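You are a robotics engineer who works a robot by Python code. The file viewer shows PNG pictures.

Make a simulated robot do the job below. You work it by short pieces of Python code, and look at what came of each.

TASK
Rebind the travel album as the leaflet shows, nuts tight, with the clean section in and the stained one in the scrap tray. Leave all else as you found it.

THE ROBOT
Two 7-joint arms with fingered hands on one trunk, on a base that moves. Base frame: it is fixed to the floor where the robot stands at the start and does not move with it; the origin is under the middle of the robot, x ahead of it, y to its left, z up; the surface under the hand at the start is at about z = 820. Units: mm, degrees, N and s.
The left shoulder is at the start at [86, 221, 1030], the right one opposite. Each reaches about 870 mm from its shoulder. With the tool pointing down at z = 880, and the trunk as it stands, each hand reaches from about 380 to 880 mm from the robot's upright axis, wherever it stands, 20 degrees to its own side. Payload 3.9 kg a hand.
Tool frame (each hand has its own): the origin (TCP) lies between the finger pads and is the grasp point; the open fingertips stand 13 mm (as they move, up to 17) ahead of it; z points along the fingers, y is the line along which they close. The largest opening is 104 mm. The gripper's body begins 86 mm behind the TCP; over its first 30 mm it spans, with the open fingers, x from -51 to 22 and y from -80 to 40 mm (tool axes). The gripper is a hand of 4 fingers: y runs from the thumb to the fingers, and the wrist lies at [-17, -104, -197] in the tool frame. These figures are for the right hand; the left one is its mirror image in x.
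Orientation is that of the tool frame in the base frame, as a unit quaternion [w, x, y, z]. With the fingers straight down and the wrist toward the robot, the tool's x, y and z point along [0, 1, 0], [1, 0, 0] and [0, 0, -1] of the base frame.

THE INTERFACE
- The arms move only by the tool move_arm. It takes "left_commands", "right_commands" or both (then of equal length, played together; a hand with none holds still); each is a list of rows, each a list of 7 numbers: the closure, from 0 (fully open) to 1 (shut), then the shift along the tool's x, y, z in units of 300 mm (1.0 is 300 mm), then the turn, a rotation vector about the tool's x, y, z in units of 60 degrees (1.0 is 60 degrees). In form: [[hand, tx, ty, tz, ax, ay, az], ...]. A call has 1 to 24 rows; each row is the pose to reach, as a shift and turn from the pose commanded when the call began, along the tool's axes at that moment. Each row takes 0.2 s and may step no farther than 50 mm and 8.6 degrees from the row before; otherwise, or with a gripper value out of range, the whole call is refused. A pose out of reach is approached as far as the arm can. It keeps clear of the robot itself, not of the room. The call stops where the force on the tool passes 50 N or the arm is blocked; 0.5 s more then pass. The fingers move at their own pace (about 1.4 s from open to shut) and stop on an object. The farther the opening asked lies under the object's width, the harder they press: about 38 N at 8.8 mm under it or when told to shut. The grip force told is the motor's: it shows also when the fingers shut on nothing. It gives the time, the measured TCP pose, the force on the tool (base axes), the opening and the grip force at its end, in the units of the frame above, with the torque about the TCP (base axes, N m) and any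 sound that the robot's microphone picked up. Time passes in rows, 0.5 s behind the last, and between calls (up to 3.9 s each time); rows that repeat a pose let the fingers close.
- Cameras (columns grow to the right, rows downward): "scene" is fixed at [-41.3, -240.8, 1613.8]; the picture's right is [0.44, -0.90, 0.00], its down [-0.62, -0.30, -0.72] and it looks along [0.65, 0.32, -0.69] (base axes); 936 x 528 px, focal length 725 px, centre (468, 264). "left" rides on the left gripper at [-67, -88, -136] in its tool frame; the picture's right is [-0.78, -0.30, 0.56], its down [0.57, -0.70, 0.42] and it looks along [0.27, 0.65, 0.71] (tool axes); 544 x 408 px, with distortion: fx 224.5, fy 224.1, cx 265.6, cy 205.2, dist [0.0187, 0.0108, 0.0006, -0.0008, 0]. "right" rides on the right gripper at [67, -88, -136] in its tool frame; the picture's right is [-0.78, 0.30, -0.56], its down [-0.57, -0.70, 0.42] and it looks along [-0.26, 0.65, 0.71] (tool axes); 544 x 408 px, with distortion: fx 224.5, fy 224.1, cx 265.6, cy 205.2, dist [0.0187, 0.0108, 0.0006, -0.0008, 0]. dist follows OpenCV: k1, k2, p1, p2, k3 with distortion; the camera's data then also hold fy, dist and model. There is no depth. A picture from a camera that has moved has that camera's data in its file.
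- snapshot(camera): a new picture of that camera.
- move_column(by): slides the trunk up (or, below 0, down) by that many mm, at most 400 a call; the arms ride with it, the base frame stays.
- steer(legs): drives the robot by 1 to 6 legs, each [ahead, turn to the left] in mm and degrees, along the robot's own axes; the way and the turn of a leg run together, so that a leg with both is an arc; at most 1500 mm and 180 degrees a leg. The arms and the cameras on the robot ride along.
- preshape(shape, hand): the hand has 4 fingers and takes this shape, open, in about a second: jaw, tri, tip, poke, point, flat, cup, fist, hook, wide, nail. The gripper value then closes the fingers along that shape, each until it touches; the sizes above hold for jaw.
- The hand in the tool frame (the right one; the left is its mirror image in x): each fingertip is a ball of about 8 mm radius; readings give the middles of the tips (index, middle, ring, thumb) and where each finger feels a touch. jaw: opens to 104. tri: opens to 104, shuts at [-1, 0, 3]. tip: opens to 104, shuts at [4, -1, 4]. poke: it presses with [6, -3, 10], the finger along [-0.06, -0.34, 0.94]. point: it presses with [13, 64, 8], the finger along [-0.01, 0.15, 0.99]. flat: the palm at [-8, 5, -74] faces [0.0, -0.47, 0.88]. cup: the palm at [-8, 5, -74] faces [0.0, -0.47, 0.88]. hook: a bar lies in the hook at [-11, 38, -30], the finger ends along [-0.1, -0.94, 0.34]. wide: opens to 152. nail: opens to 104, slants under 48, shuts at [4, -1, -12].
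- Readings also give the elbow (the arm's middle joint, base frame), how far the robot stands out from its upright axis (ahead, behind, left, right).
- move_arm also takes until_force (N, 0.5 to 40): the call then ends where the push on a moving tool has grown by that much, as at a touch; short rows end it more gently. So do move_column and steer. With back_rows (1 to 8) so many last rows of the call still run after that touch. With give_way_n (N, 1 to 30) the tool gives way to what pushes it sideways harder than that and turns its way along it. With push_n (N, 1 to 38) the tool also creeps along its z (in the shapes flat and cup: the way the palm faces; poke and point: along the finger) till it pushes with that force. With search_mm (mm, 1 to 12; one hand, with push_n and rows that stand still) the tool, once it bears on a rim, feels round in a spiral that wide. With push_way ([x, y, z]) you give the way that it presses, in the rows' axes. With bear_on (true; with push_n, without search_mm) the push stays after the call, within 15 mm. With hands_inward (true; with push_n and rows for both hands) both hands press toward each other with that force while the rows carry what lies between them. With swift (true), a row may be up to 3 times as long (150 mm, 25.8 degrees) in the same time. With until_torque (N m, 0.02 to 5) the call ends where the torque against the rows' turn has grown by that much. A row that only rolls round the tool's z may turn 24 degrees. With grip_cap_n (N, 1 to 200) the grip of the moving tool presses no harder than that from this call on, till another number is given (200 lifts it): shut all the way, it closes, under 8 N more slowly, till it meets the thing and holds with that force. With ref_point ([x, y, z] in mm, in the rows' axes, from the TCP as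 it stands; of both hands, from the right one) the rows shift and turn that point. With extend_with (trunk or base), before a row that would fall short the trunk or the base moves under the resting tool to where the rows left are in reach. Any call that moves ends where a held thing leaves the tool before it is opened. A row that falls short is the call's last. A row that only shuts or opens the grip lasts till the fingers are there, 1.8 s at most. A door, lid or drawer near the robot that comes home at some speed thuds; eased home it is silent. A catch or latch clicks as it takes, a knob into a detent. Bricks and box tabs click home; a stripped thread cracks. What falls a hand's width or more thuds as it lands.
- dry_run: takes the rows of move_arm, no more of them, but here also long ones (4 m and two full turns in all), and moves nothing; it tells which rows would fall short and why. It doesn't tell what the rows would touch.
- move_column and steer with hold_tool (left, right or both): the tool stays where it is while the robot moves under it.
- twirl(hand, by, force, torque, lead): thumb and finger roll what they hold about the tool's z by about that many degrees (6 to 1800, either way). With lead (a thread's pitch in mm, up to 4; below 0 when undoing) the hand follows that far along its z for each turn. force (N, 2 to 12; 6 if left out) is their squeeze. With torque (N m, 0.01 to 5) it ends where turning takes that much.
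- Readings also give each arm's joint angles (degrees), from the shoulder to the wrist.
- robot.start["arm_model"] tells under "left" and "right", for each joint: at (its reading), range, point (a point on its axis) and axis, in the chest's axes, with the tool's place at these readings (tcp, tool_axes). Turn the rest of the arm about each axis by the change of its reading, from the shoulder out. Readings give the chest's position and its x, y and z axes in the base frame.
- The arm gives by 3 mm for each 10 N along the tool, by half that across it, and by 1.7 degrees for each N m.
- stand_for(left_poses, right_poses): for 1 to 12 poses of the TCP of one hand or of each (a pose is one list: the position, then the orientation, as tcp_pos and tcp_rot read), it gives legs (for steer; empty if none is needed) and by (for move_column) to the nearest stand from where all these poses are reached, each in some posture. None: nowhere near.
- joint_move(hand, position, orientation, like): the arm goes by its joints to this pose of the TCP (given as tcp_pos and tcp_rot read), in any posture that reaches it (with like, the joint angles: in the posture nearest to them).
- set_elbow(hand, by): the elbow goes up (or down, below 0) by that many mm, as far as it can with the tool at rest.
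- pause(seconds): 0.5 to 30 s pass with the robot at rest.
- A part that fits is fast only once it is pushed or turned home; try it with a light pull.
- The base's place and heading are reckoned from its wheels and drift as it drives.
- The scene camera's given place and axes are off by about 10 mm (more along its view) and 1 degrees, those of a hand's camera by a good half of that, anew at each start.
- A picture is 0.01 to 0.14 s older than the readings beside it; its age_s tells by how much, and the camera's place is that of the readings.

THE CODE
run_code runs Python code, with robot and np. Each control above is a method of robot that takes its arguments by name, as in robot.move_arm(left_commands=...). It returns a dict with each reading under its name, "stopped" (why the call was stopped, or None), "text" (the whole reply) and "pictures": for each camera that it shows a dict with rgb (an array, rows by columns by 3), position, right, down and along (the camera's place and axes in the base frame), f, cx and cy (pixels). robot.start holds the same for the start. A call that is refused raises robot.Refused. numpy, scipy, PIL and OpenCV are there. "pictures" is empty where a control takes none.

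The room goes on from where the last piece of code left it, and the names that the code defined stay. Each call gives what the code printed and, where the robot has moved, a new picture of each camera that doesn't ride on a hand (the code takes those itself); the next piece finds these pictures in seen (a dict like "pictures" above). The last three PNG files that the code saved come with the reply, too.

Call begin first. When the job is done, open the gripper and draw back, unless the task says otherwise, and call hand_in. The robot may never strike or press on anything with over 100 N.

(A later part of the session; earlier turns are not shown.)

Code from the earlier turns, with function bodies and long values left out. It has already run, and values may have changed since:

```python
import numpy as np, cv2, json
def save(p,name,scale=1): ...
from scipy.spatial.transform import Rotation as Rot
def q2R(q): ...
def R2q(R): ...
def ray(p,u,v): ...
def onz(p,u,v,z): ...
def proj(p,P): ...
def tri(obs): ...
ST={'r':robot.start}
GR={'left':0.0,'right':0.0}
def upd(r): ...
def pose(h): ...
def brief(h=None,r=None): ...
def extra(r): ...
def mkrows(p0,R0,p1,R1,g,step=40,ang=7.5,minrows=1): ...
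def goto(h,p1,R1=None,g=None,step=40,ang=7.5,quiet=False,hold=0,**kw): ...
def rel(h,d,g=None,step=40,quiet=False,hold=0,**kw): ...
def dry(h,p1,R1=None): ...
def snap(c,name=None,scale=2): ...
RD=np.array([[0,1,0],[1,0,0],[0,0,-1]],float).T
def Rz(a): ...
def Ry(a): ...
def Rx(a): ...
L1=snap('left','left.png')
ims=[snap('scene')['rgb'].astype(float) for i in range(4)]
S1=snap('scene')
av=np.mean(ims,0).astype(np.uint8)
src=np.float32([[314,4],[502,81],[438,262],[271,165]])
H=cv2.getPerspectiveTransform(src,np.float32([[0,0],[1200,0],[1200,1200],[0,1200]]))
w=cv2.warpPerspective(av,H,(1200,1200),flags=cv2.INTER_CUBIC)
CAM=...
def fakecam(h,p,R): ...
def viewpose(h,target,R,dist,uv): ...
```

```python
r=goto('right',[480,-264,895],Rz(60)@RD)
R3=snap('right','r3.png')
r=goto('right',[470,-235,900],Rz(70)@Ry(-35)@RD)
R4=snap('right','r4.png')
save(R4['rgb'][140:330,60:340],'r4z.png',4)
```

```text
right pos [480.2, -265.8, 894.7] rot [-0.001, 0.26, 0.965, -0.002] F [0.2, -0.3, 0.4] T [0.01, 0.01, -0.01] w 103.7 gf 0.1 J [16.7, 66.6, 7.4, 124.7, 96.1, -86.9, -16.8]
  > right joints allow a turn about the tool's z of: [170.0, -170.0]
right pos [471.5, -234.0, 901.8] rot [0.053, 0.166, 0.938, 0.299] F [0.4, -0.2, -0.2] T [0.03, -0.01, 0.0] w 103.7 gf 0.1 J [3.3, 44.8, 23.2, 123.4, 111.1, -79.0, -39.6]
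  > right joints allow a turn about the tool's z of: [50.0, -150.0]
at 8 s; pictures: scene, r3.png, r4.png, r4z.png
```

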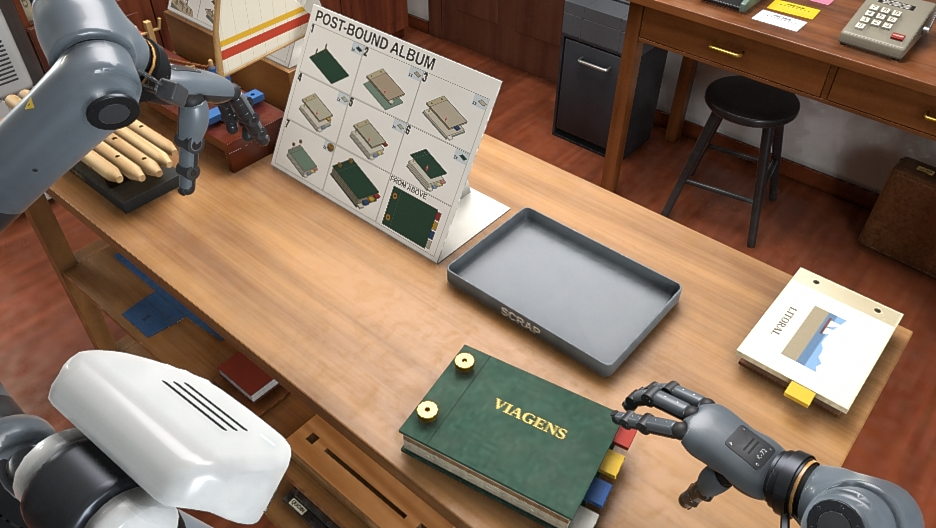

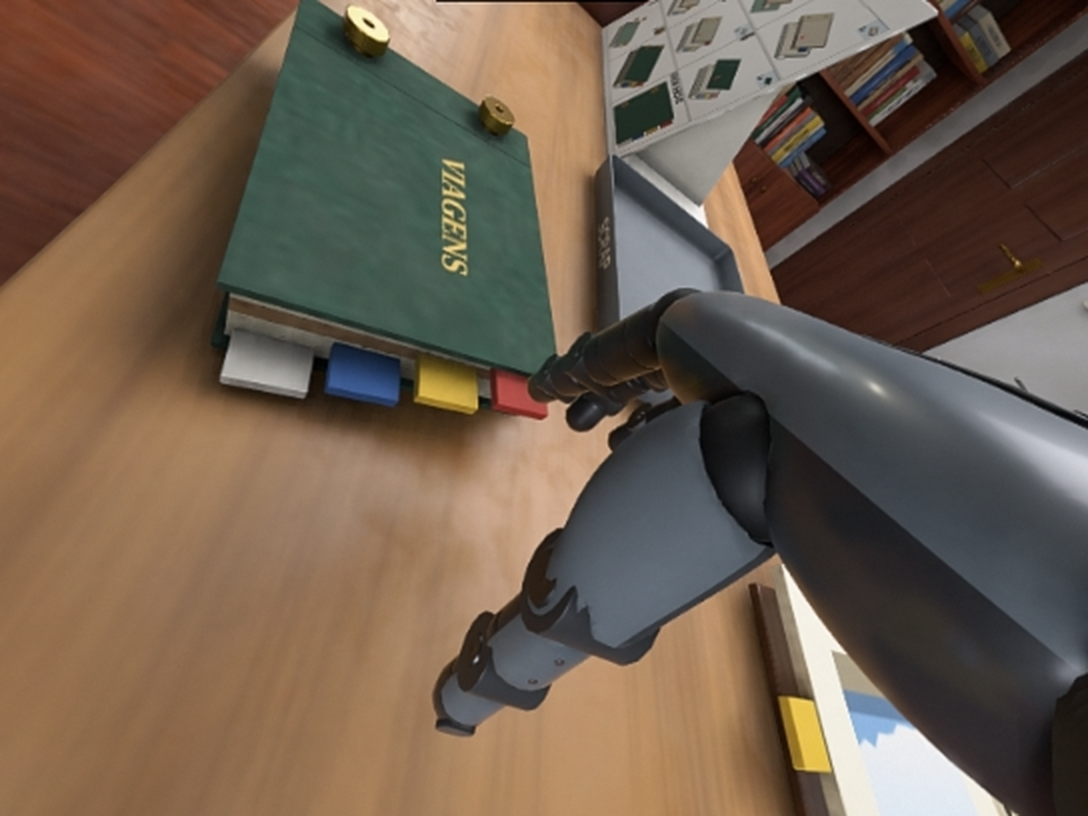

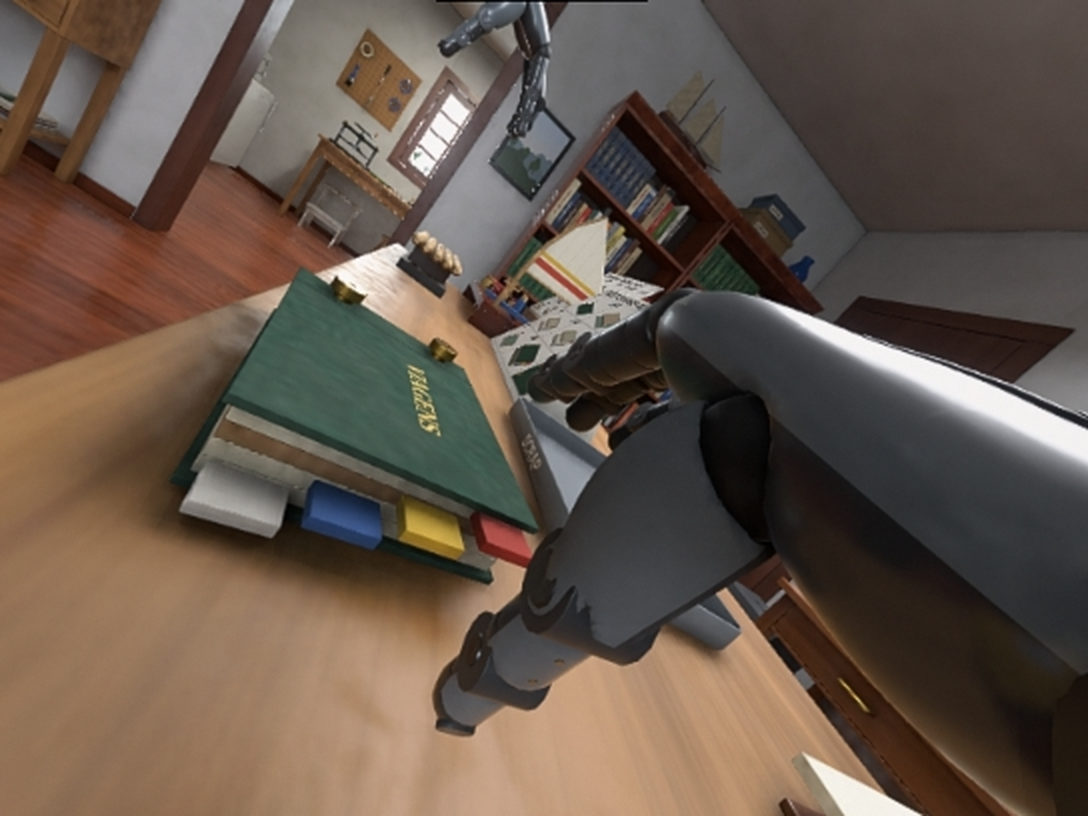

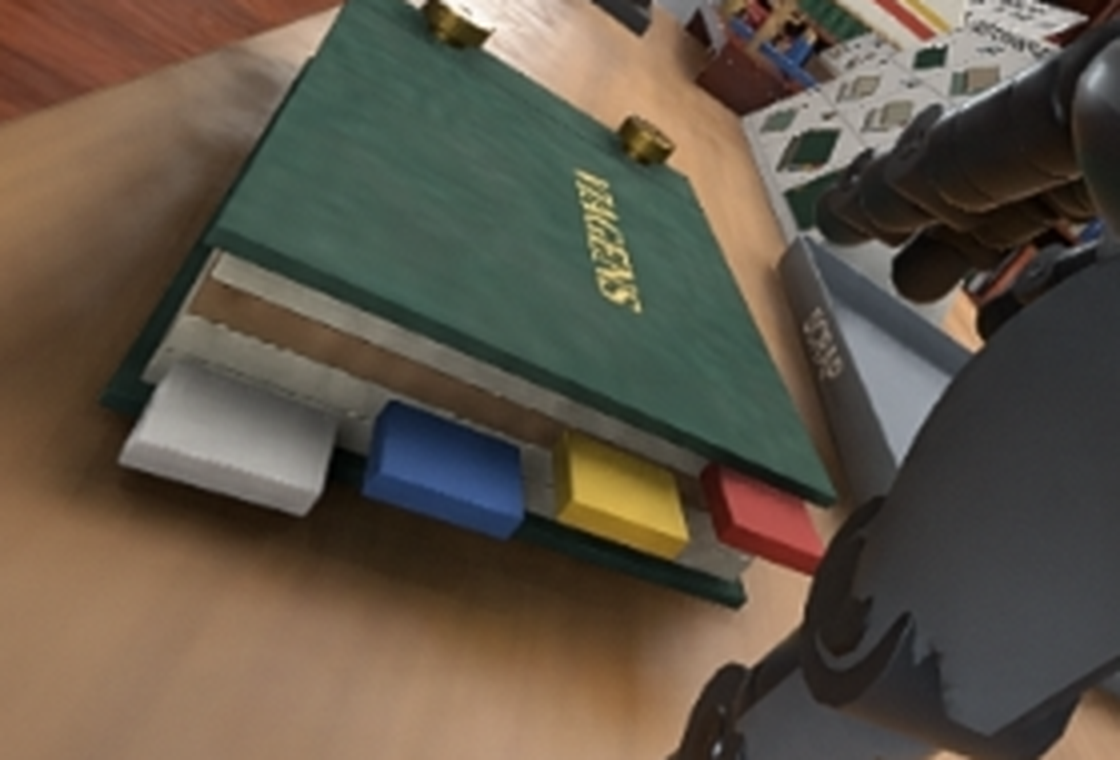

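```python
r=goto('right',[470,-235,960],Rz(60)@RD,quiet=True)
r=goto('right',[490,-110,960],Rz(45)@RD)
R5=snap('right','r5.png')
r=goto('right',[470,-30,935],Rz(20)@RD)
R6=snap('right','r6.png')
r=goto('right',[430,-120,960],Rz(-20)@RD)
R7=snap('right','r7.png')
r=goto('right',[470,-330,980],Rz(60)@RD,quiet=True)
```

```text
right pos [488.2, -111.3, 961.7] rot [-0.001, 0.383, 0.924, 0.003] F [0.5, -0.7, 0.2] T [0.0, 0.01, 0.0] w 103.7 gf 0.1 J [48.7, 64.5, -20.8, 132.3, 82.5, -84.0, 24.9]
  > right joints allow a turn about the tool's z of: [180.0, -190.0]
right pos [470.0, -28.9, 933.7] rot [0.002, 0.572, 0.82, 0.001] F [0.0, 0.4, 0.1] T [0.02, 0.03, 0.0] w 103.7 gf 0.0 J [61.7, 52.8, -43.0, 137.5, 58.5, -95.6, 65.3]
  > right joints allow a turn about the tool's z of: [140.0, -230.0]
right pos [446.5, -89.3, 952.0] rot [-0.001, 0.748, 0.664, -0.001] F [-0.1, 0.3, 0.0] T [-0.03, -0.02, 0.04] w 103.7 gf 0.1 J [61.1, 55.7, -37.9, 143.8, 60.8, -114.7, 89.1]
  > right hand out of reach, approached as far as the arm can: row 5 (row 5: joint 4, 6 at its end (1 is at the shoulder); short by 18.0 mm and 6.0 degrees)
  > right joints allow a turn about the tool's z of: [120.0, -260.0]
at 14 s; pictures: scene, r5.png, r6.png, r7.png
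```

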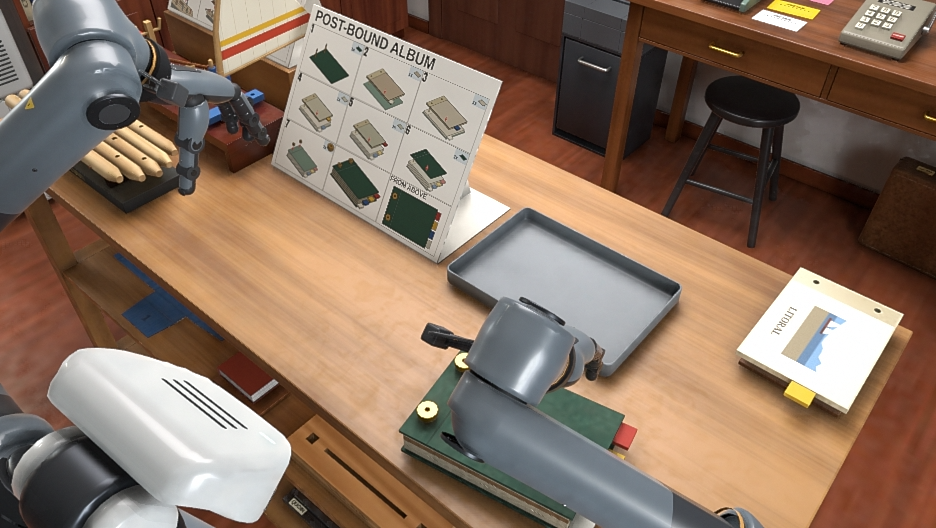

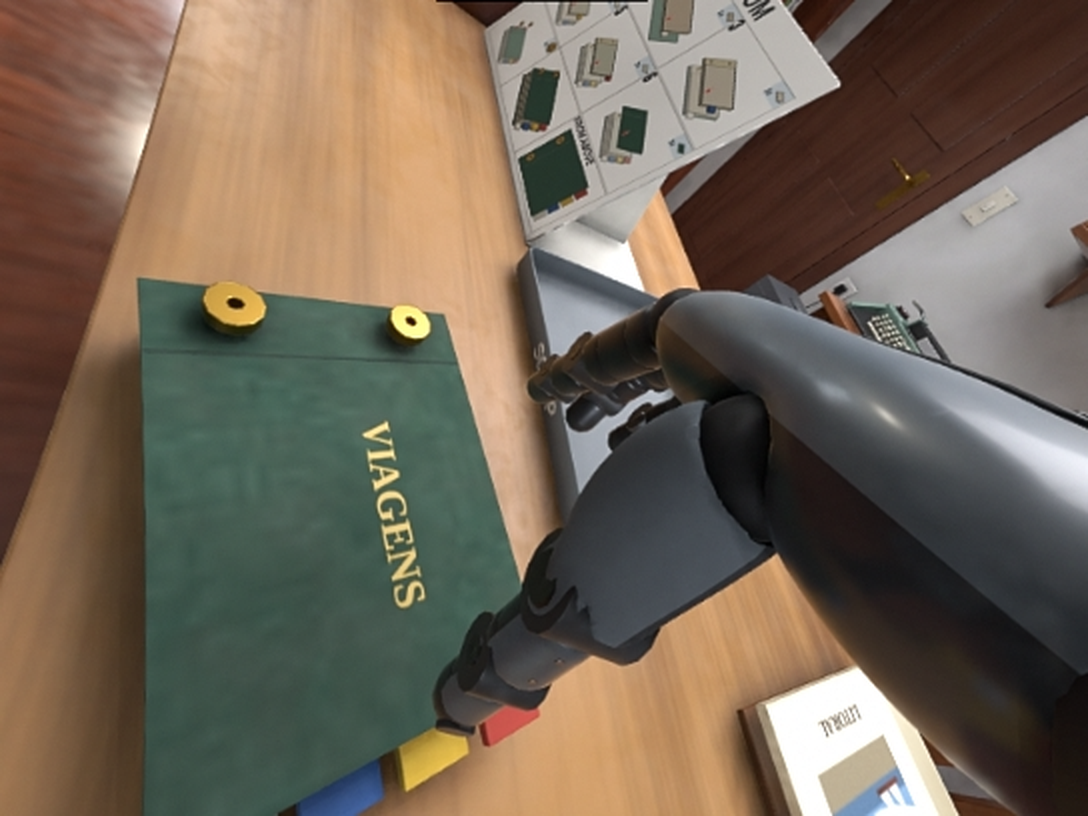

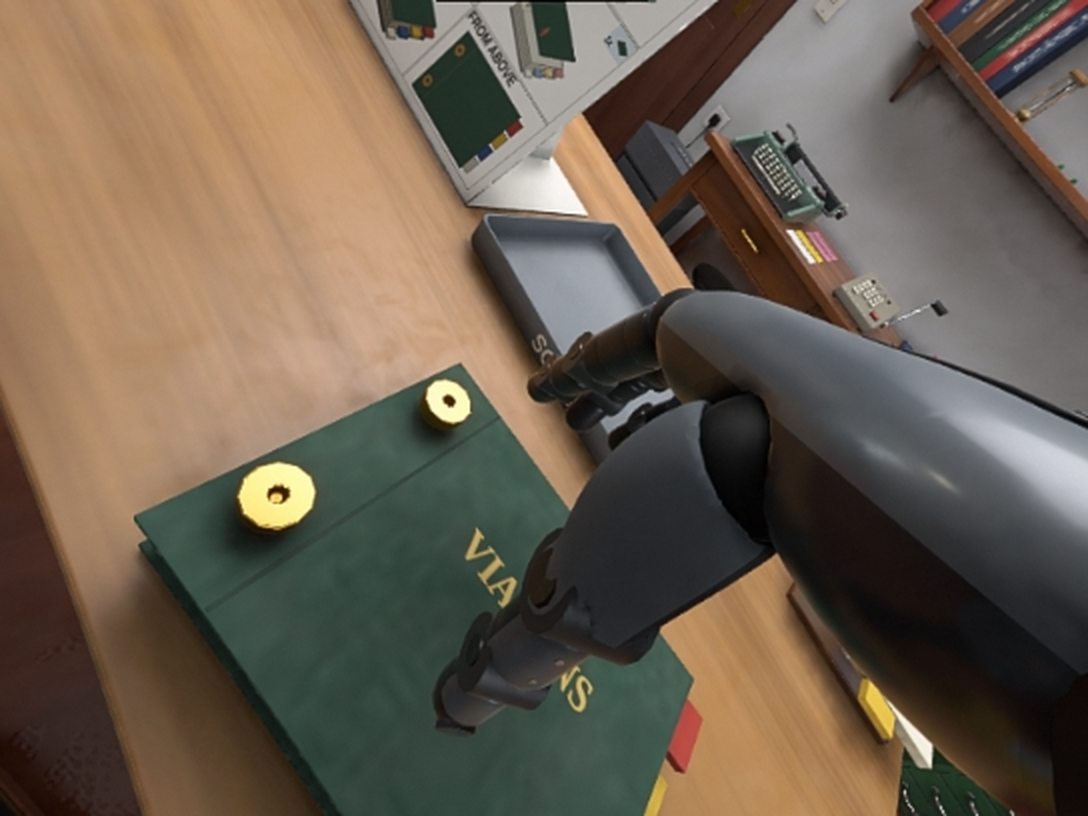

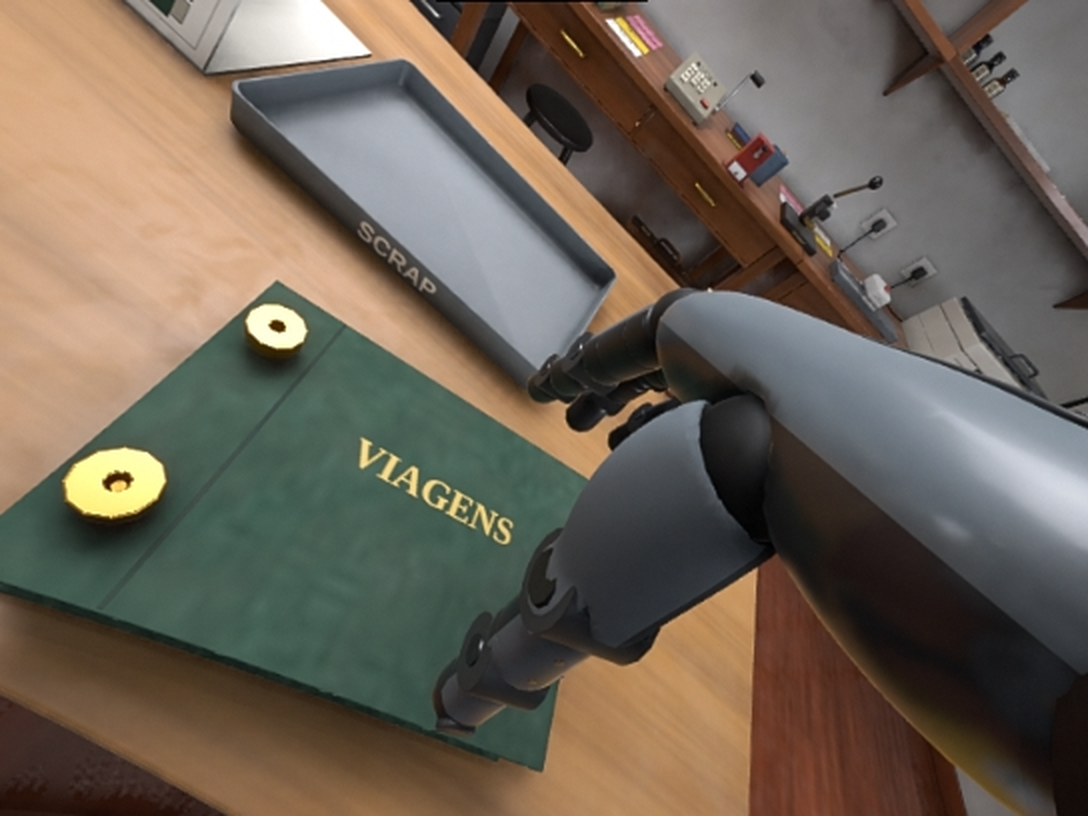

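```python
dry('left',[480,160,980],Rz(-45)@RD)
r=goto('left',[480,160,980],Rz(-45)@RD)
L2=snap('left','l2.png')
r=goto('left',[490,110,910],Rz(-45)@RD)
L3=snap('left','l3.png')
dry('left',[470,90,915],Rz(-65)@Ry(-35)@RD)
r=goto('left',[470,90,915],Rz(-65)@Ry(-35)@RD)
L4=snap('left','l4.png')
```

```text
every row is in reach
left fingertips at the last pose, as now bent (base frame): [[515.0, 109.0, 977.0], [532.0, 124.0, 976.0], [549.0, 141.0, 980.0], [439.0, 201.0, 979.0]]
left pos [482.0, 158.7, 979.4] rot [-0.001, 0.924, 0.381, 0.003] F [1.0, -0.4, 0.7] T [-0.06, -0.01, 0.03] w 103.8 gf 0.2 J [42.9, 70.7, -11.0, 132.0, 90.0, -84.5, 18.8]
  > left joints allow a turn about the tool's z of: [190.0, -180.0]
left pos [490.4, 108.8, 910.0] rot [0.003, 0.923, 0.385, -0.003] F [0.2, 0.1, -0.5] T [0.0, -0.01, 0.0] w 103.8 gf 0.0 J [42.2, 64.7, -24.7, 134.6, 75.5, -78.5, 24.5]
  > left joints allow a turn about the tool's z of: [200.0, -180.0]
every row is in reach
left fingertips at the last pose, as now bent (base frame): [[479.0, 40.0, 947.0], [501.0, 49.0, 947.0], [522.0, 61.0, 950.0], [449.0, 135.0, 881.0]]
left pos [470.1, 91.1, 916.7] rot [0.295, 0.931, 0.205, 0.067] F [0.2, -0.1, -0.1] T [0.02, 0.0, -0.04] w 103.8 gf 0.1 J [9.0, 56.8, -1.1, 139.8, 91.2, -49.6, -16.4]
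  > left joints allow a turn about the tool's z of: [190.0, -10.0]
at 19 s; pictures: scene, l2.png, l3.png, l4.png
```

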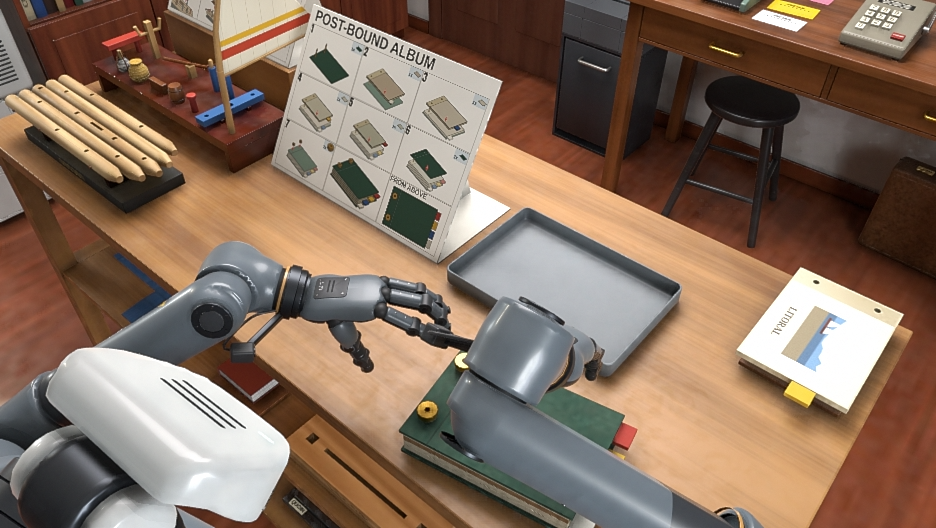

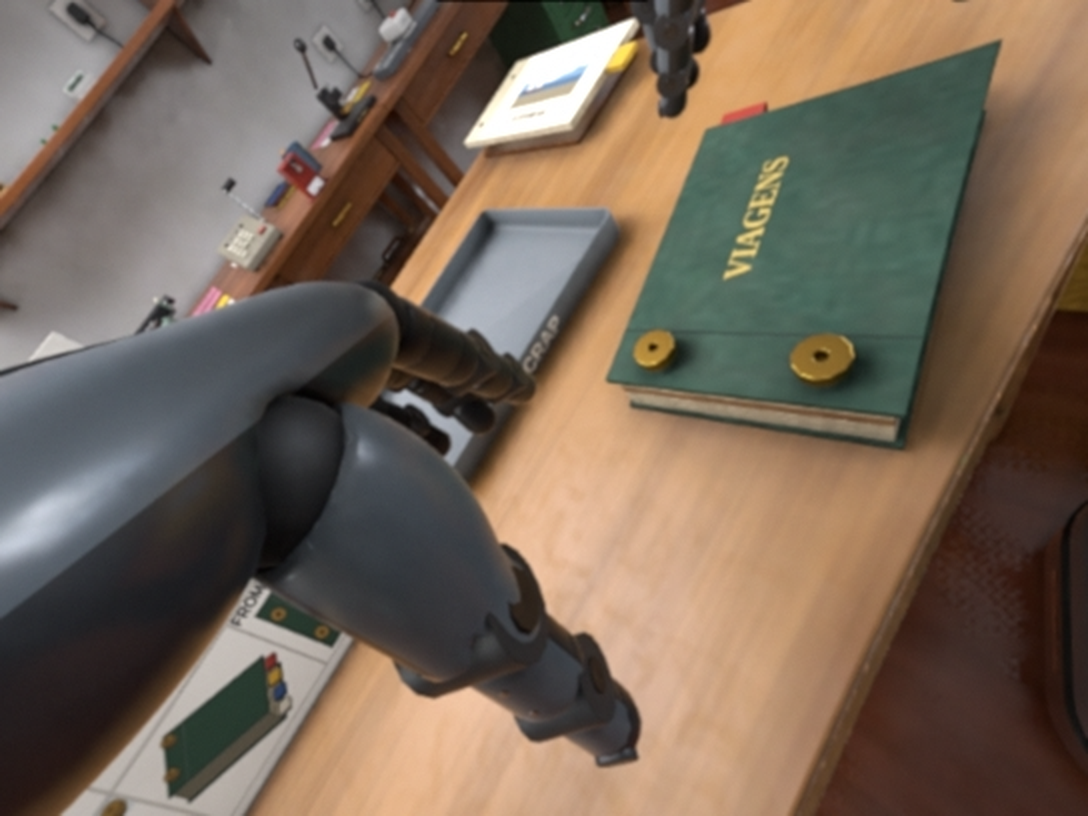

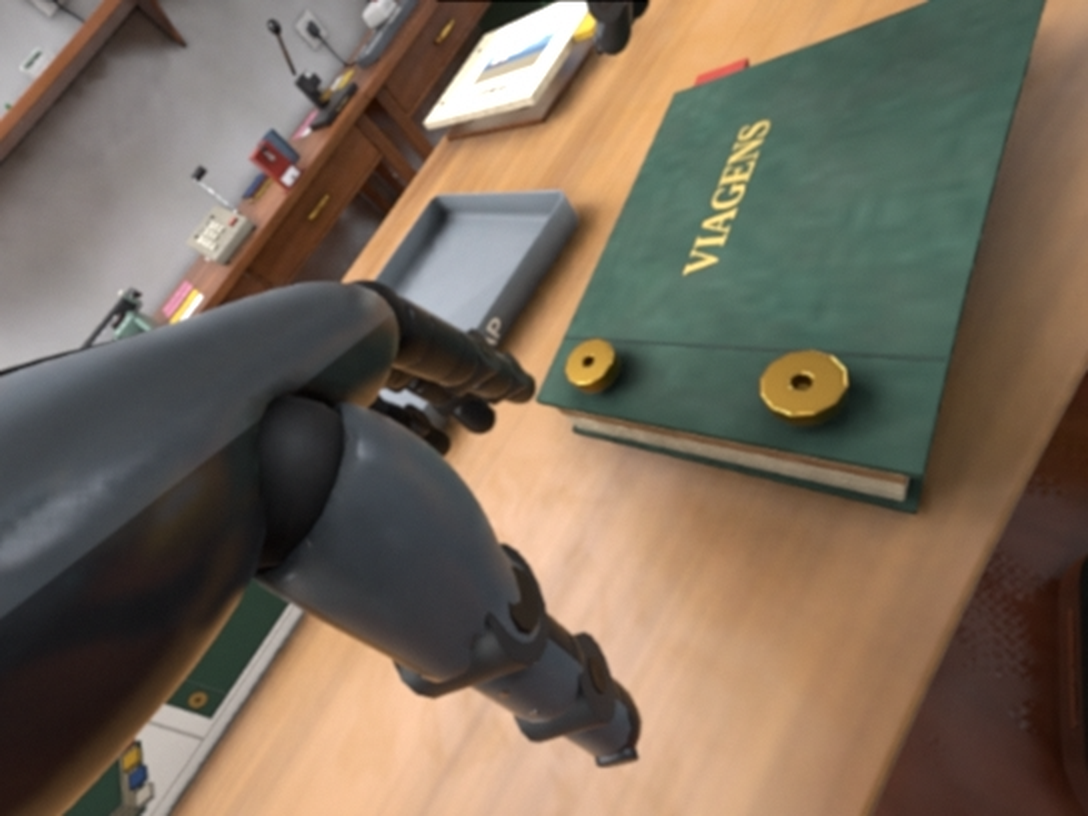

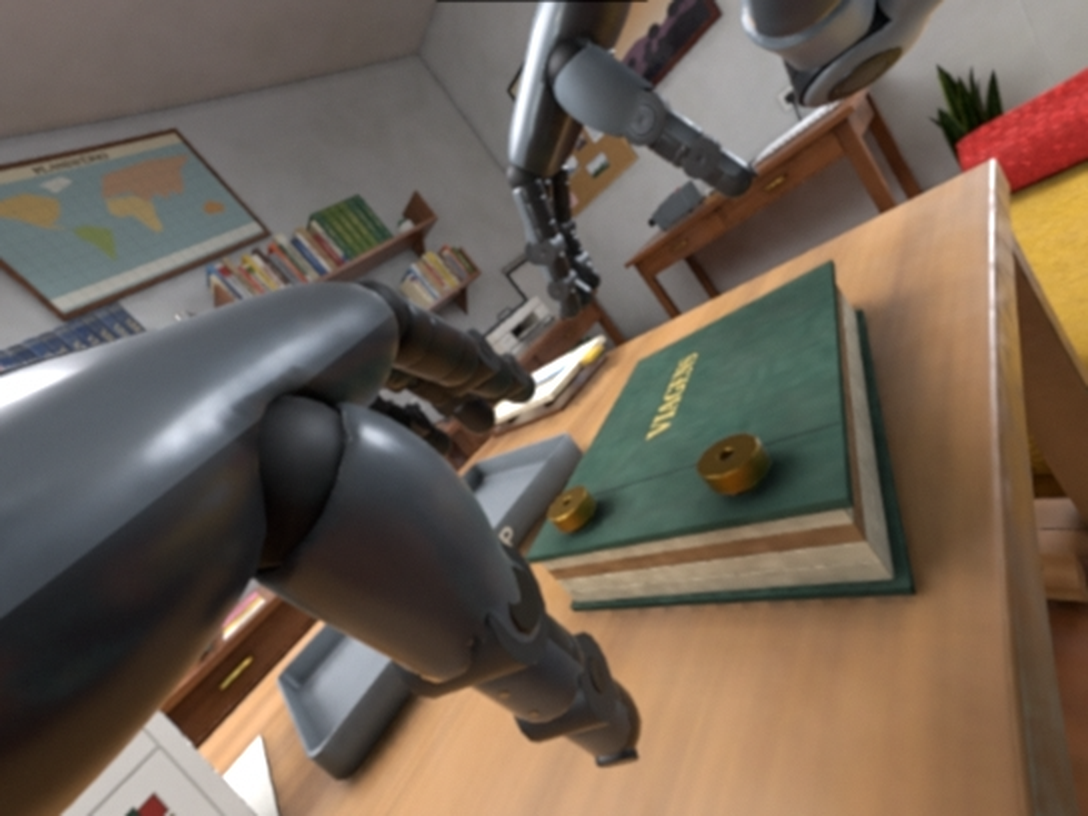

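```python
def chk(r):
    return ('out of reach' in r['text']) or bool(r['stopped'])
def goto(h,p1,R1=None,g=None,step=40,ang=7.5,quiet=False,hold=0,strict=True,**kw):
    if g is None: g=GR[h]
    GR[h]=g
    for it in range(8):
        p0,R0=pose(h)
        Rt=R0 if R1 is None else R1
        R1=Rt
        rows=mkrows(p0,R0,p1,Rt,g,step,ang)
        last=len(rows)+hold<=24
        rows=rows+[rows[-1]]*hold if last else rows[:min(24,len(rows)-1)]
        r=upd(robot.move_arm(**{h+'_commands':rows},**kw))
        if chk(r) or last: break
    if not quiet or chk(r): brief(h); extra(r)
    if strict and ('out of reach' in r['text'] or (r['stopped'] and 'until_force' not in kw)): raise RuntimeError('move fell short')
    return r
goto('left',[480,220,980],Rz(-45)@RD)
brief('right')
OBS={
'R2':dict(A=(479,173),B=(304,77),C=(489,362),D=(247,293),N1=(453,157),N2=(350,98),LT=(810,79),E2=(855,731),H2=(835,690)),
'R3':dict(A=(527,136),D=(218,283),N1=(497,111),N2=(367,24)),
'R4':dict(B=(302,268),D=(221,398),C=(538,527),A=(466,369)),
'R5':dict(A=(443,314),B=(137,278),N1=(411,321),N2=(235,303),LT=(840,85)),
'R6':dict(A=(461,363),B=(135,516),C=(693,680),N1=(449,401),N2=(278,494),LB=(586,214)),
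'R7':dict(A=(277,280),N1=(277,326),N2=(118,482),LB=(371,55)),
'R1':dict(E1=(434,223),E2=(537,336),E3=(384,471),E4=(218,304),H1=(446,250),H2=(509,319)),
'R0':dict(C=(178,538),E1=(563,322),E4=(459,419)),
'L2':dict(A=(607,379),B=(907,417),C=(706,129),D=(1001,41),N1=(653,348),N2=(821,356)),
'L3':dict(A=(537,399),B=(923,475),C=(675,93),N1=(588,361),N2=(802,381)),
'L4':dict(A=(527,557),B=(852,504),C=(638,361),D=(833,261),N1=(567,499),N2=(727,455),LB=(261,735)),
'L0':dict(A=(901,447),N1=(1022,476),LT=(366,41),LB=(563,270)),
'L1':dict(LT=(598,23),A=(1049,314)),
}
OBS={k:{n:(u/2,v/2) for n,(u,v) in d.items()} for k,d in OBS.items()}
OBS['S1']=dict(A=(464.75,344.5),B=(399.25,430.75),C=(625,415.25),D=(570.75,519.25),N1=(464.5,360.25),N2=(427.25,409.25),LT=(502.3,81),LB=(510.3,208),E1=(803,268),E2=(903.7,314),E3=(847.5,409.5),E4=(737,350),H1=(815.5,283),H2=(877.4,310.5))
from scipy.optimize import least_squares
def corr(p,c):
    A=np.array([p['right'],p['down'],p['along']]).T
    U,_,Vt=np.linalg.svd(A); A=U@Vt
    q=dict(p); q['position']=np.array(p['position'])+A@c[:3]
    A2=A@Rot.from_rotvec(c[3:6],degrees=True).as_matrix()
    q['right'],q['down'],q['along']=A2.T
    return q
def bundle(OBS,verbose=True,zprior={}):
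    ims=list(OBS); G=globals()
    names=sorted({n for d in OBS.values() for n in d})
    X0={n:tri([(G[k],*OBS[k][n]) for k in ims if n in OBS[k]])[0] for n in names}
    ci={'R':0,'L':1,'S':2}
    def unpack(x): return x[:18].reshape(3,6),x[18:18+6*len(ims)].reshape(-1,6),x[18+6*len(ims):].reshape(-1,3)
    def f(x,detail=False):
        C,E,X=unpack(x); res=[]
        for i,k in enumerate(ims):
            p=corr(G[k],C[ci[k[0]]]+E[i]); ns=list(OBS[k])
            e=proj(p,X[[names.index(n) for n in ns]])-np.array([OBS[k][n] for n in ns])
            if detail: print(k,{n:tuple(np.round(ee,1).tolist()) for n,ee in zip(ns,e)})
            res+=list(e.ravel()/0.5)
        res+=list((C/np.array([[4,4,4,.6,.6,.6],[4,4,4,.6,.6,.6],[8,8,12,1,1,1]])).ravel())
        res+=list((E/np.array([.4,.4,.4,.12,.12,.12])).ravel())
        for n,(z,s) in zprior.items(): res.append((X[names.index(n),2]-z)/s)
        return np.array(res)
    x0=np.concatenate([np.zeros(18+6*len(ims))]+[X0[n] for n in names])
    s=least_squares(f,x0,loss='soft_l1',f_scale=2)
    if verbose: f(s.x,True)
    C,E,X=unpack(s.x)
    return C,dict(zip(names,X))
C,X=bundle(OBS)
with np.printoptions(precision=2): print(C)
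for n in X: print(n,X[n])
d=lambda a,b:np.linalg.norm(X[a]-X[b])
print(d('A','B'),d('C','D'),d('A','C'),d('B','D'),d('N1','N2'),d('H1','H2'),d('E1','E2'),d('E3','E4'),d('E1','E4'),d('E2','E3'))
```

```text
left pos [479.5, 220.2, 979.0] rot [0.0, 0.923, 0.385, -0.002] F [-1.1, 0.8, -0.5] T [0.03, -0.02, -0.02] w 103.8 gf 0.1 J [30.9, 80.7, 0.3, 129.4, 99.3, -80.2, 9.2]
  > left joints allow a turn about the tool's z of: [180.0, -180.0]
right pos [448.9, -98.0, 952.7] rot [-0.003, 0.736, 0.677, -0.001] F [0.2, 0.1, -0.5] T [0.0, 0.0, 0.02] w 103.7 gf 0.0 J [56.7, 54.9, -33.9, 144.0, 58.9, -115.0, 83.9]
R2 {'A': (0.2, 0.3), 'B': (-0.6, 0.2), 'C': (-0.2, 0.1), 'D': (-0.6, 0.0), 'N1': (0.6, -0.1), 'N2': (0.7, 0.4), 'LT': (0.3, -0.2), 'E2': (-0.0, 0.1), 'H2': (-0.1, -0.7)}
R3 {'A': (-0.6, 0.0), 'D': (-0.3, 0.2), 'N1': (0.8, -0.4), 'N2': (0.5, 0.1)}
R4 {'B': (-0.9, 0.1), 'D': (1.2, -0.5), 'C': (-0.1, 0.9), 'A': (-0.9, -0.4)}
R5 {'A': (0.2, -0.1), 'B': (0.2, 0.3), 'N1': (-0.2, -0.1), 'N2': (-0.1, -0.2), 'LT': (-0.2, -0.2)}
R6 {'A': (-0.4, -0.1), 'B': (-0.3, 0.1), 'C': (0.0, -0.5), 'N1': (-0.2, -0.1), 'N2': (0.1, -0.0), 'LB': (0.5, 0.5)}
R7 {'A': (0.3, 0.3), 'N1': (0.6, -0.1), 'N2': (-0.3, -0.0), 'LB': (-0.2, -0.4)}
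R1 {'E1': (0.4, 0.0), 'E2': (0.4, -0.4), 'E3': (0.1, 0.1), 'E4': (0.0, -0.1), 'H1': (-0.6, 0.6), 'H2': (0.0, 0.2)}
R0 {'C': (-0.0, 0.0), 'E1': (0.5, 0.5), 'E4': (-0.1, 0.0)}
L2 {'A': (0.1, 0.1), 'B': (-0.8, -0.2), 'C': (0.3, -0.1), 'D': (-0.0, 0.7), 'N1': (0.4, -0.4), 'N2': (0.2, -0.2)}
L3 {'A': (-0.3, 0.2), 'B': (-0.1, 0.3), 'C': (-0.4, -0.4), 'N1': (0.5, -0.2), 'N2': (0.1, -0.1)}
L4 {'A': (-0.4, 0.2), 'B': (-0.0, -0.6), 'C': (0.1, -0.7), 'D': (0.0, -0.0), 'N1': (0.0, 1.8), 'N2': (0.1, 0.1), 'LB': (0.2, 0.1)}
L0 {'A': (-0.1, -0.2), 'N1': (-0.0, 0.4), 'LT': (0.4, -0.0), 'LB': (-0.3, -0.2)}
L1 {'LT': (-0.3, 0.1), 'A': (0.5, -0.1)}
S1 {'A': (0.4, -0.3), 'B': (-0.7, -0.2), 'C': (-1.0, -0.1), 'D': (0.4, 0.6), 'N1': (0.3, -0.2), 'N2': (0.2, 0.1), 'LT': (0.2, 0.1), 'LB': (-0.0, 0.3), 'E1': (-0.7, -0.1), 'E2': (-0.2, 0.3), 'E3': (-0.1, -0.1), 'E4': (0.1, 0.1), 'H1': (0.2, -0.6), 'H2': (0.5, 0.0)}
[[ 0.63  0.8   7.71  0.33  0.21  0.36]
 [-1.62 -2.03 18.31  0.25  0.17 -0.1 ]
 [ 8.57 -3.23  4.82  0.74 -0.   -0.33]]
A [549.3  44.2 862.4]
B [390.2  55.5 860.2]
C [ 533.8 -184.7  862.8]
D [ 374.9 -174.4  860.5]
E1 [ 925.7 -346.4  854. ]
E2 [ 894.2 -491.9  849.7]
E3 [ 673.5 -434.4  856.7]
E4 [ 714.7 -289.9  852.4]
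H1 [ 908.3 -369.9  848.3]
H2 [ 881.2 -457.2  853.4]
LB [899.1 130.6 819.1]
LT [ 862.6  139.5 1081.6]
N1 [513.9  27.  876.2]
N2 [423.6  32.9 876.4]
159.49226576010125 159.1870323136173 229.34687013286938 230.42424302762672 90.4620172157355 91.59710101073945 148.96496935410957 150.28033336292822 218.44625374372936 228.17207816729382
at 20 s; pictures: scene
```

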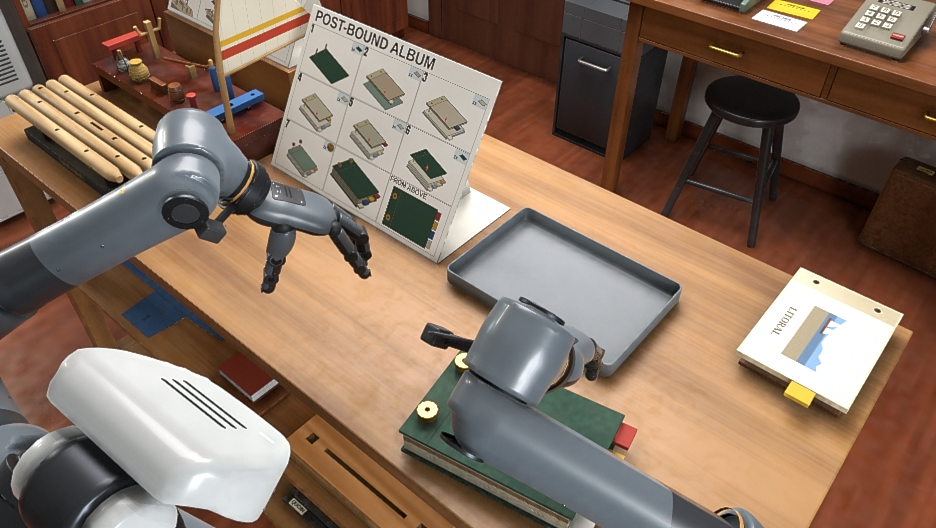

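```python
AM=robot.start['arm_model']
def fk(h,J,pts=False):
    m=AM[h]; R=np.eye(3); t=np.zeros(3); P=[]
    for i in range(7):
        a=np.array(m['axis'][i]); a=a/np.linalg.norm(a); p=np.array(m['point'][i])
        P.append(R@p+t)
        Ri=Rot.from_rotvec(a*np.radians(J[i]-m['at'][i])).as_matrix()
        t=R@(p-Ri@p)+t; R=R@Ri
    p=R@np.array(m['tcp'])+t; Rt=R@np.array(m['tool_axes']).T
    return (p,Rt,np.array(P)) if pts else (p,Rt)
def ik(h,p,R,base=(0,0,0),cz=1021,J0=None,n=6,margin=3):
    Rb=Rz(base[2]); pl=Rb.T@(np.array(p,float)-np.array([base[0],base[1],cz])); Rl=Rb.T@R
    rg=np.array(AM[h]['range']); lo,hi=rg[:,0]+margin,rg[:,1]-margin; mid=rg.mean(1); half=(hi-lo)/2
    best=None; rs=np.random.RandomState(0)
    def f(J,w):
        q,Q=fk(h,J); return np.concatenate([q-pl,Rot.from_matrix(Rl.T@Q).as_rotvec(degrees=True)*3,w*((J-mid)/half)**3])
    for k in range(n):
        j=np.clip(np.array(J0 if J0 is not None else [40,65,-5,110,70,-85,20],float)+(rs.randn(7)*35 if k else 0),lo+1,hi-1)
        s=least_squares(f,j,bounds=(lo,hi),args=(1.0,),max_nfev=40)
        e=np.linalg.norm(s.fun[:6])
        if best is None or e<best[0]-0.3: best=(e,s.x)
        if e<0.5: break
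    return round(best[0],1),np.round(best[1])
r=ST['r']
for h in ['left','right']:
    p,R=fk(h,r[h+'_joint angles']); print(p+np.array(r['chest position']),r[h+'_tcp_pos'])
goto('right',[520,-110,965],Rz(10)@RD)
goto('right',[470,-330,980],Rz(60)@RD)
print(ST['r']['text'])
```

```text
[479.4 219.9 980. ] [479.5, 220.2, 979.0]
[ 448.8 -100.2  954.5] [448.9, -98.0, 952.7]
right pos [520.3, -110.1, 965.8] rot [-0.002, 0.642, 0.767, -0.002] F [0.7, -0.1, -0.3] T [-0.01, -0.01, 0.0] w 103.7 gf 0.0 J [57.5, 59.0, -32.3, 130.9, 62.3, -98.1, 59.9]
  > right joints allow a turn about the tool's z of: [150.0, -220.0]
right pos [469.4, -330.5, 978.5] rot [0.002, 0.261, 0.965, 0.005] F [0.0, 0.6, 0.2] T [0.0, 0.02, 0.02] w 103.8 gf 0.0 J [20.5, 70.1, 19.8, 115.6, 106.4, -99.0, -20.3]
  > right joints allow a turn about the tool's z of: [120.0, -70.0]
t: 22.8
left_tcp_pos: [480.7, 219.5, 978.5]
left_tcp_rot: [-0.002, 0.924, 0.383, 0.0]
left_wrist_force: [-0.1, 0.8, -0.2]
left_wrist_torque: [-0.02, 0.01, 0.0]
left_grip_width: 103.8
left_grip_force: 0.0
left_shape: jaw
left_fingertips: [[-12.1, 59.2, 2.2], [10.9, 61.0, 3.7], [34.7, 59.6, 0.4], [0.0, -59.6, 0.6]]
left_joint angles: [31.0, 81.2, 0.1, 129.5, 99.6, -79.6, 9.1]
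left_elbow: [172.0, 499.0, 1012.8]
right_tcp_pos: [469.4, -330.5, 978.5]
right_tcp_rot: [0.002, 0.261, 0.965, 0.005]
right_wrist_force: [0.0, 0.6, 0.2]
right_wrist_torque: [0.0, 0.02, 0.02]
right_grip_width: 103.8
right_grip_force: 0.0
right_shape: jaw
right_fingertips: [[12.1, 58.9, 2.9], [-10.7, 59.7, 3.7], [-35.7, 59.9, 0.0], [0.1, -60.3, 1.3]]
right_joint angles: [20.5, 70.1, 19.8, 115.6, 106.4, -99.0, -20.3]
right_elbow: [162.3, -491.2, 953.7]
right joints allow a turn about the tool's z of: [120.0, -70.0]
trunk travel left (down, up): [-475.0, 465.0]
robot x, y, heading: [2.4, 0.6, 0.2]
stands out: [561.0, 235.0, 573.0, 567.0]
chest position: [0.1, -0.8, 1023.1]
chest axes: [[1.0, -0.0001, -0.0002], [0.0001, 1.0, 0.0001], [0.0002, -0.0001, 1.0]]
at 23 s; pictures: scene
```

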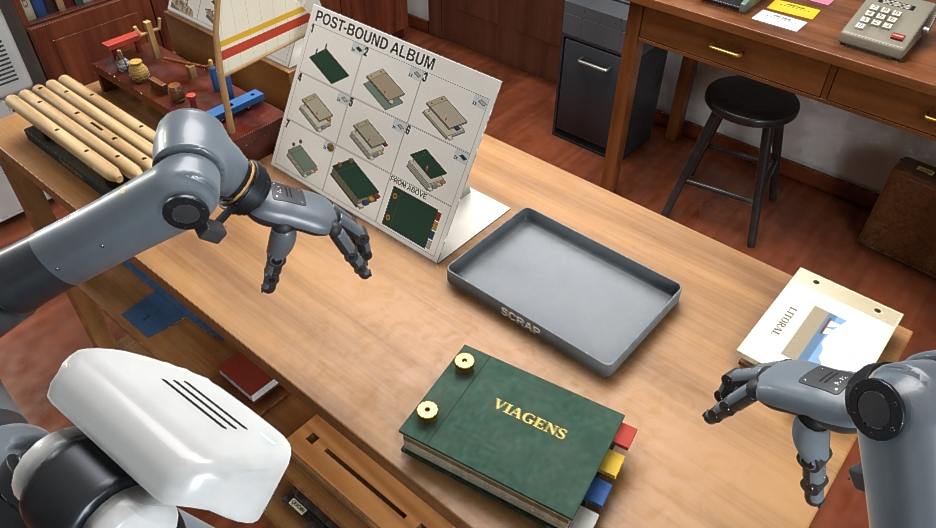

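```python
def shape(h,s):
    r=upd(robot.preshape(shape=s,hand=h)); GR[h]=0.0
    print(h,s,r[h+'_fingertips'],r[h+'_grip_width']); return r
def grip(h,g,n=1,**kw):
    GR[h]=g
    r=upd(robot.move_arm(**{h+'_commands':[[float(g),0,0,0,0,0,0]]*n},**kw))
    print(h,'g',g,r[h+'_fingertips'],'w',r[h+'_grip_width'],'gf',r[h+'_grip_force'],'F',r[h+'_wrist_force'],'T',r[h+'_wrist_torque']); 
    for l in r['text'].split('\n'):
        if ('touch' in l or 'feel' in l or 'sound' in l or 'heard' in l): print('  >',l)
    if r['stopped']: print('STOPPED',r['stopped'])
    return r
shape('right','wide'); W0=snap('right','wide.png')
save(snap('scene')['rgb'][300:528,660:936],'wide_s.png',3)
for g in [0.05,0.1,0.3,0]: grip('right',g)
shape('right','flat'); F0=snap('right','flat.png')
shape('left','tip')
for g in [0.3,0.6,0.7,0.8,1.0]: grip('left',g)
shape('left','nail')
for g in [0.3,0.6,0.7,0.8,1.0]: grip('left',g)
```

```text
right wide [[14.6, 82.7, -13.8], [-11.7, 82.0, -11.9], [-37.2, 80.3, -14.6], [-0.3, -83.9, -14.2]] 150.1
right g 0.05 [[14.8, 77.4, -9.7], [-11.4, 79.5, -9.8], [-37.1, 80.0, -13.6], [0.2, -76.1, -8.9]] w 143.1 gf 0.1 F [-0.2, 0.5, 0.5] T [-0.02, 0.01, -0.03]
right g 0.1 [[14.0, 73.8, -7.0], [-11.4, 76.6, -7.9], [-36.6, 76.5, -9.9], [-0.4, -72.1, -5.5]] w 138.3 gf 0.1 F [-0.2, -0.7, -0.2] T [0.0, -0.01, -0.03]
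right g 0.3 [[12.7, 60.0, 2.3], [-10.7, 61.1, 2.4], [-35.0, 60.4, -1.3], [-0.1, -61.3, 0.0]] w 108.2 gf 0.1 F [-0.1, 0.8, 0.9] T [-0.01, 0.0, 0.01]
right g 0 [[14.8, 82.4, -14.4], [-11.1, 83.7, -13.0], [-37.5, 83.3, -16.7], [0.1, -84.3, -13.8]] w 151.1 gf 0.0 F [-0.1, -0.2, 0.1] T [-0.02, -0.01, 0.02]
right flat [[16.0, 95.2, -24.5], [-10.9, 104.5, -18.6], [-39.0, 96.1, -23.2], [50.0, 51.5, -44.9]] 0.1
left tip [[-11.9, 58.1, 3.3], [11.4, -3.3, -44.4], [30.0, -6.9, -51.1], [0.0, -59.6, 0.6]] 98.2
left g 0.3 [[-10.1, 40.5, 4.4], [11.1, -4.4, -46.4], [29.7, -7.2, -53.9], [0.3, -41.6, 3.0]] w 68.1 gf 0.0 F [0.0, 0.4, -0.1] T [-0.01, 0.02, 0.03]
left g 0.6 [[-9.5, 27.9, 4.3], [11.1, -4.4, -46.4], [29.7, -7.2, -53.9], [-0.3, -29.0, 3.1]] w 40.7 gf 0.1 F [0.5, -0.7, -0.7] T [0.0, -0.03, 0.0]
left g 0.7 [[-8.8, 21.2, 4.3], [11.1, -4.4, -46.4], [29.7, -7.2, -53.9], [-0.2, -21.8, 3.7]] w 27.1 gf 0.2 F [-0.5, 0.3, 0.0] T [0.02, -0.03, -0.03]
left g 0.8 [[-8.6, 15.6, 4.3], [11.1, -4.4, -46.4], [29.7, -7.2, -53.9], [0.2, -17.3, 3.2]] w 16.9 gf 0.1 F [-0.3, 0.7, 0.3] T [-0.02, -0.02, 0.0]
left g 1.0 [[-7.5, 3.7, 3.3], [11.1, -4.4, -46.4], [29.7, -7.2, -53.9], [0.8, -4.4, 2.4]] w 0.0 gf 37.7 F [0.8, 0.5, -0.6] T [0.0, 0.02, -0.01]
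left nail [[-12.2, 51.2, 5.5], [10.7, -3.0, -46.2], [29.7, -7.2, -53.9], [1.5, -50.8, 3.5]] 93.4
left g 0.3 [[-10.8, 43.6, 5.6], [10.8, -3.4, -45.1], [29.7, -7.2, -53.9], [-0.1, -44.8, 2.6]] w 73.9 gf 0.0 F [-0.6, -0.1, -0.8] T [0.0, -0.02, 0.0]
left g 0.6 [[-9.2, 27.0, -11.8], [10.8, -3.4, -45.1], [29.7, -7.2, -53.9], [0.0, -29.5, -13.1]] w 41.1 gf 0.1 F [-0.1, -0.5, -0.5] T [-0.03, 0.0, 0.0]
left g 0.7 [[-9.1, 21.3, -11.0], [10.8, -3.4, -45.1], [29.7, -7.2, -53.9], [0.5, -24.4, -13.9]] w 31.3 gf 0.1 F [-0.7, 0.2, -0.3] T [0.02, -0.02, 0.03]
left g 0.8 [[-9.0, 16.0, -12.4], [10.8, -3.4, -45.1], [29.7, -7.2, -53.9], [0.4, -19.0, -13.3]] w 19.7 gf 0.1 F [0.2, -0.9, 0.1] T [-0.01, 0.03, 0.02]
left g 1.0 [[-6.9, 1.8, -13.2], [10.8, -3.4, -45.1], [30.1, -7.5, -55.3], [0.4, -7.6, -14.9]] w 0.0 gf 38.0 F [-0.6, 0.1, 1.3] T [-0.01, -0.04, 0.03]
at 43 s; pictures: scene, wide.png, wide_s.png, flat.png
```

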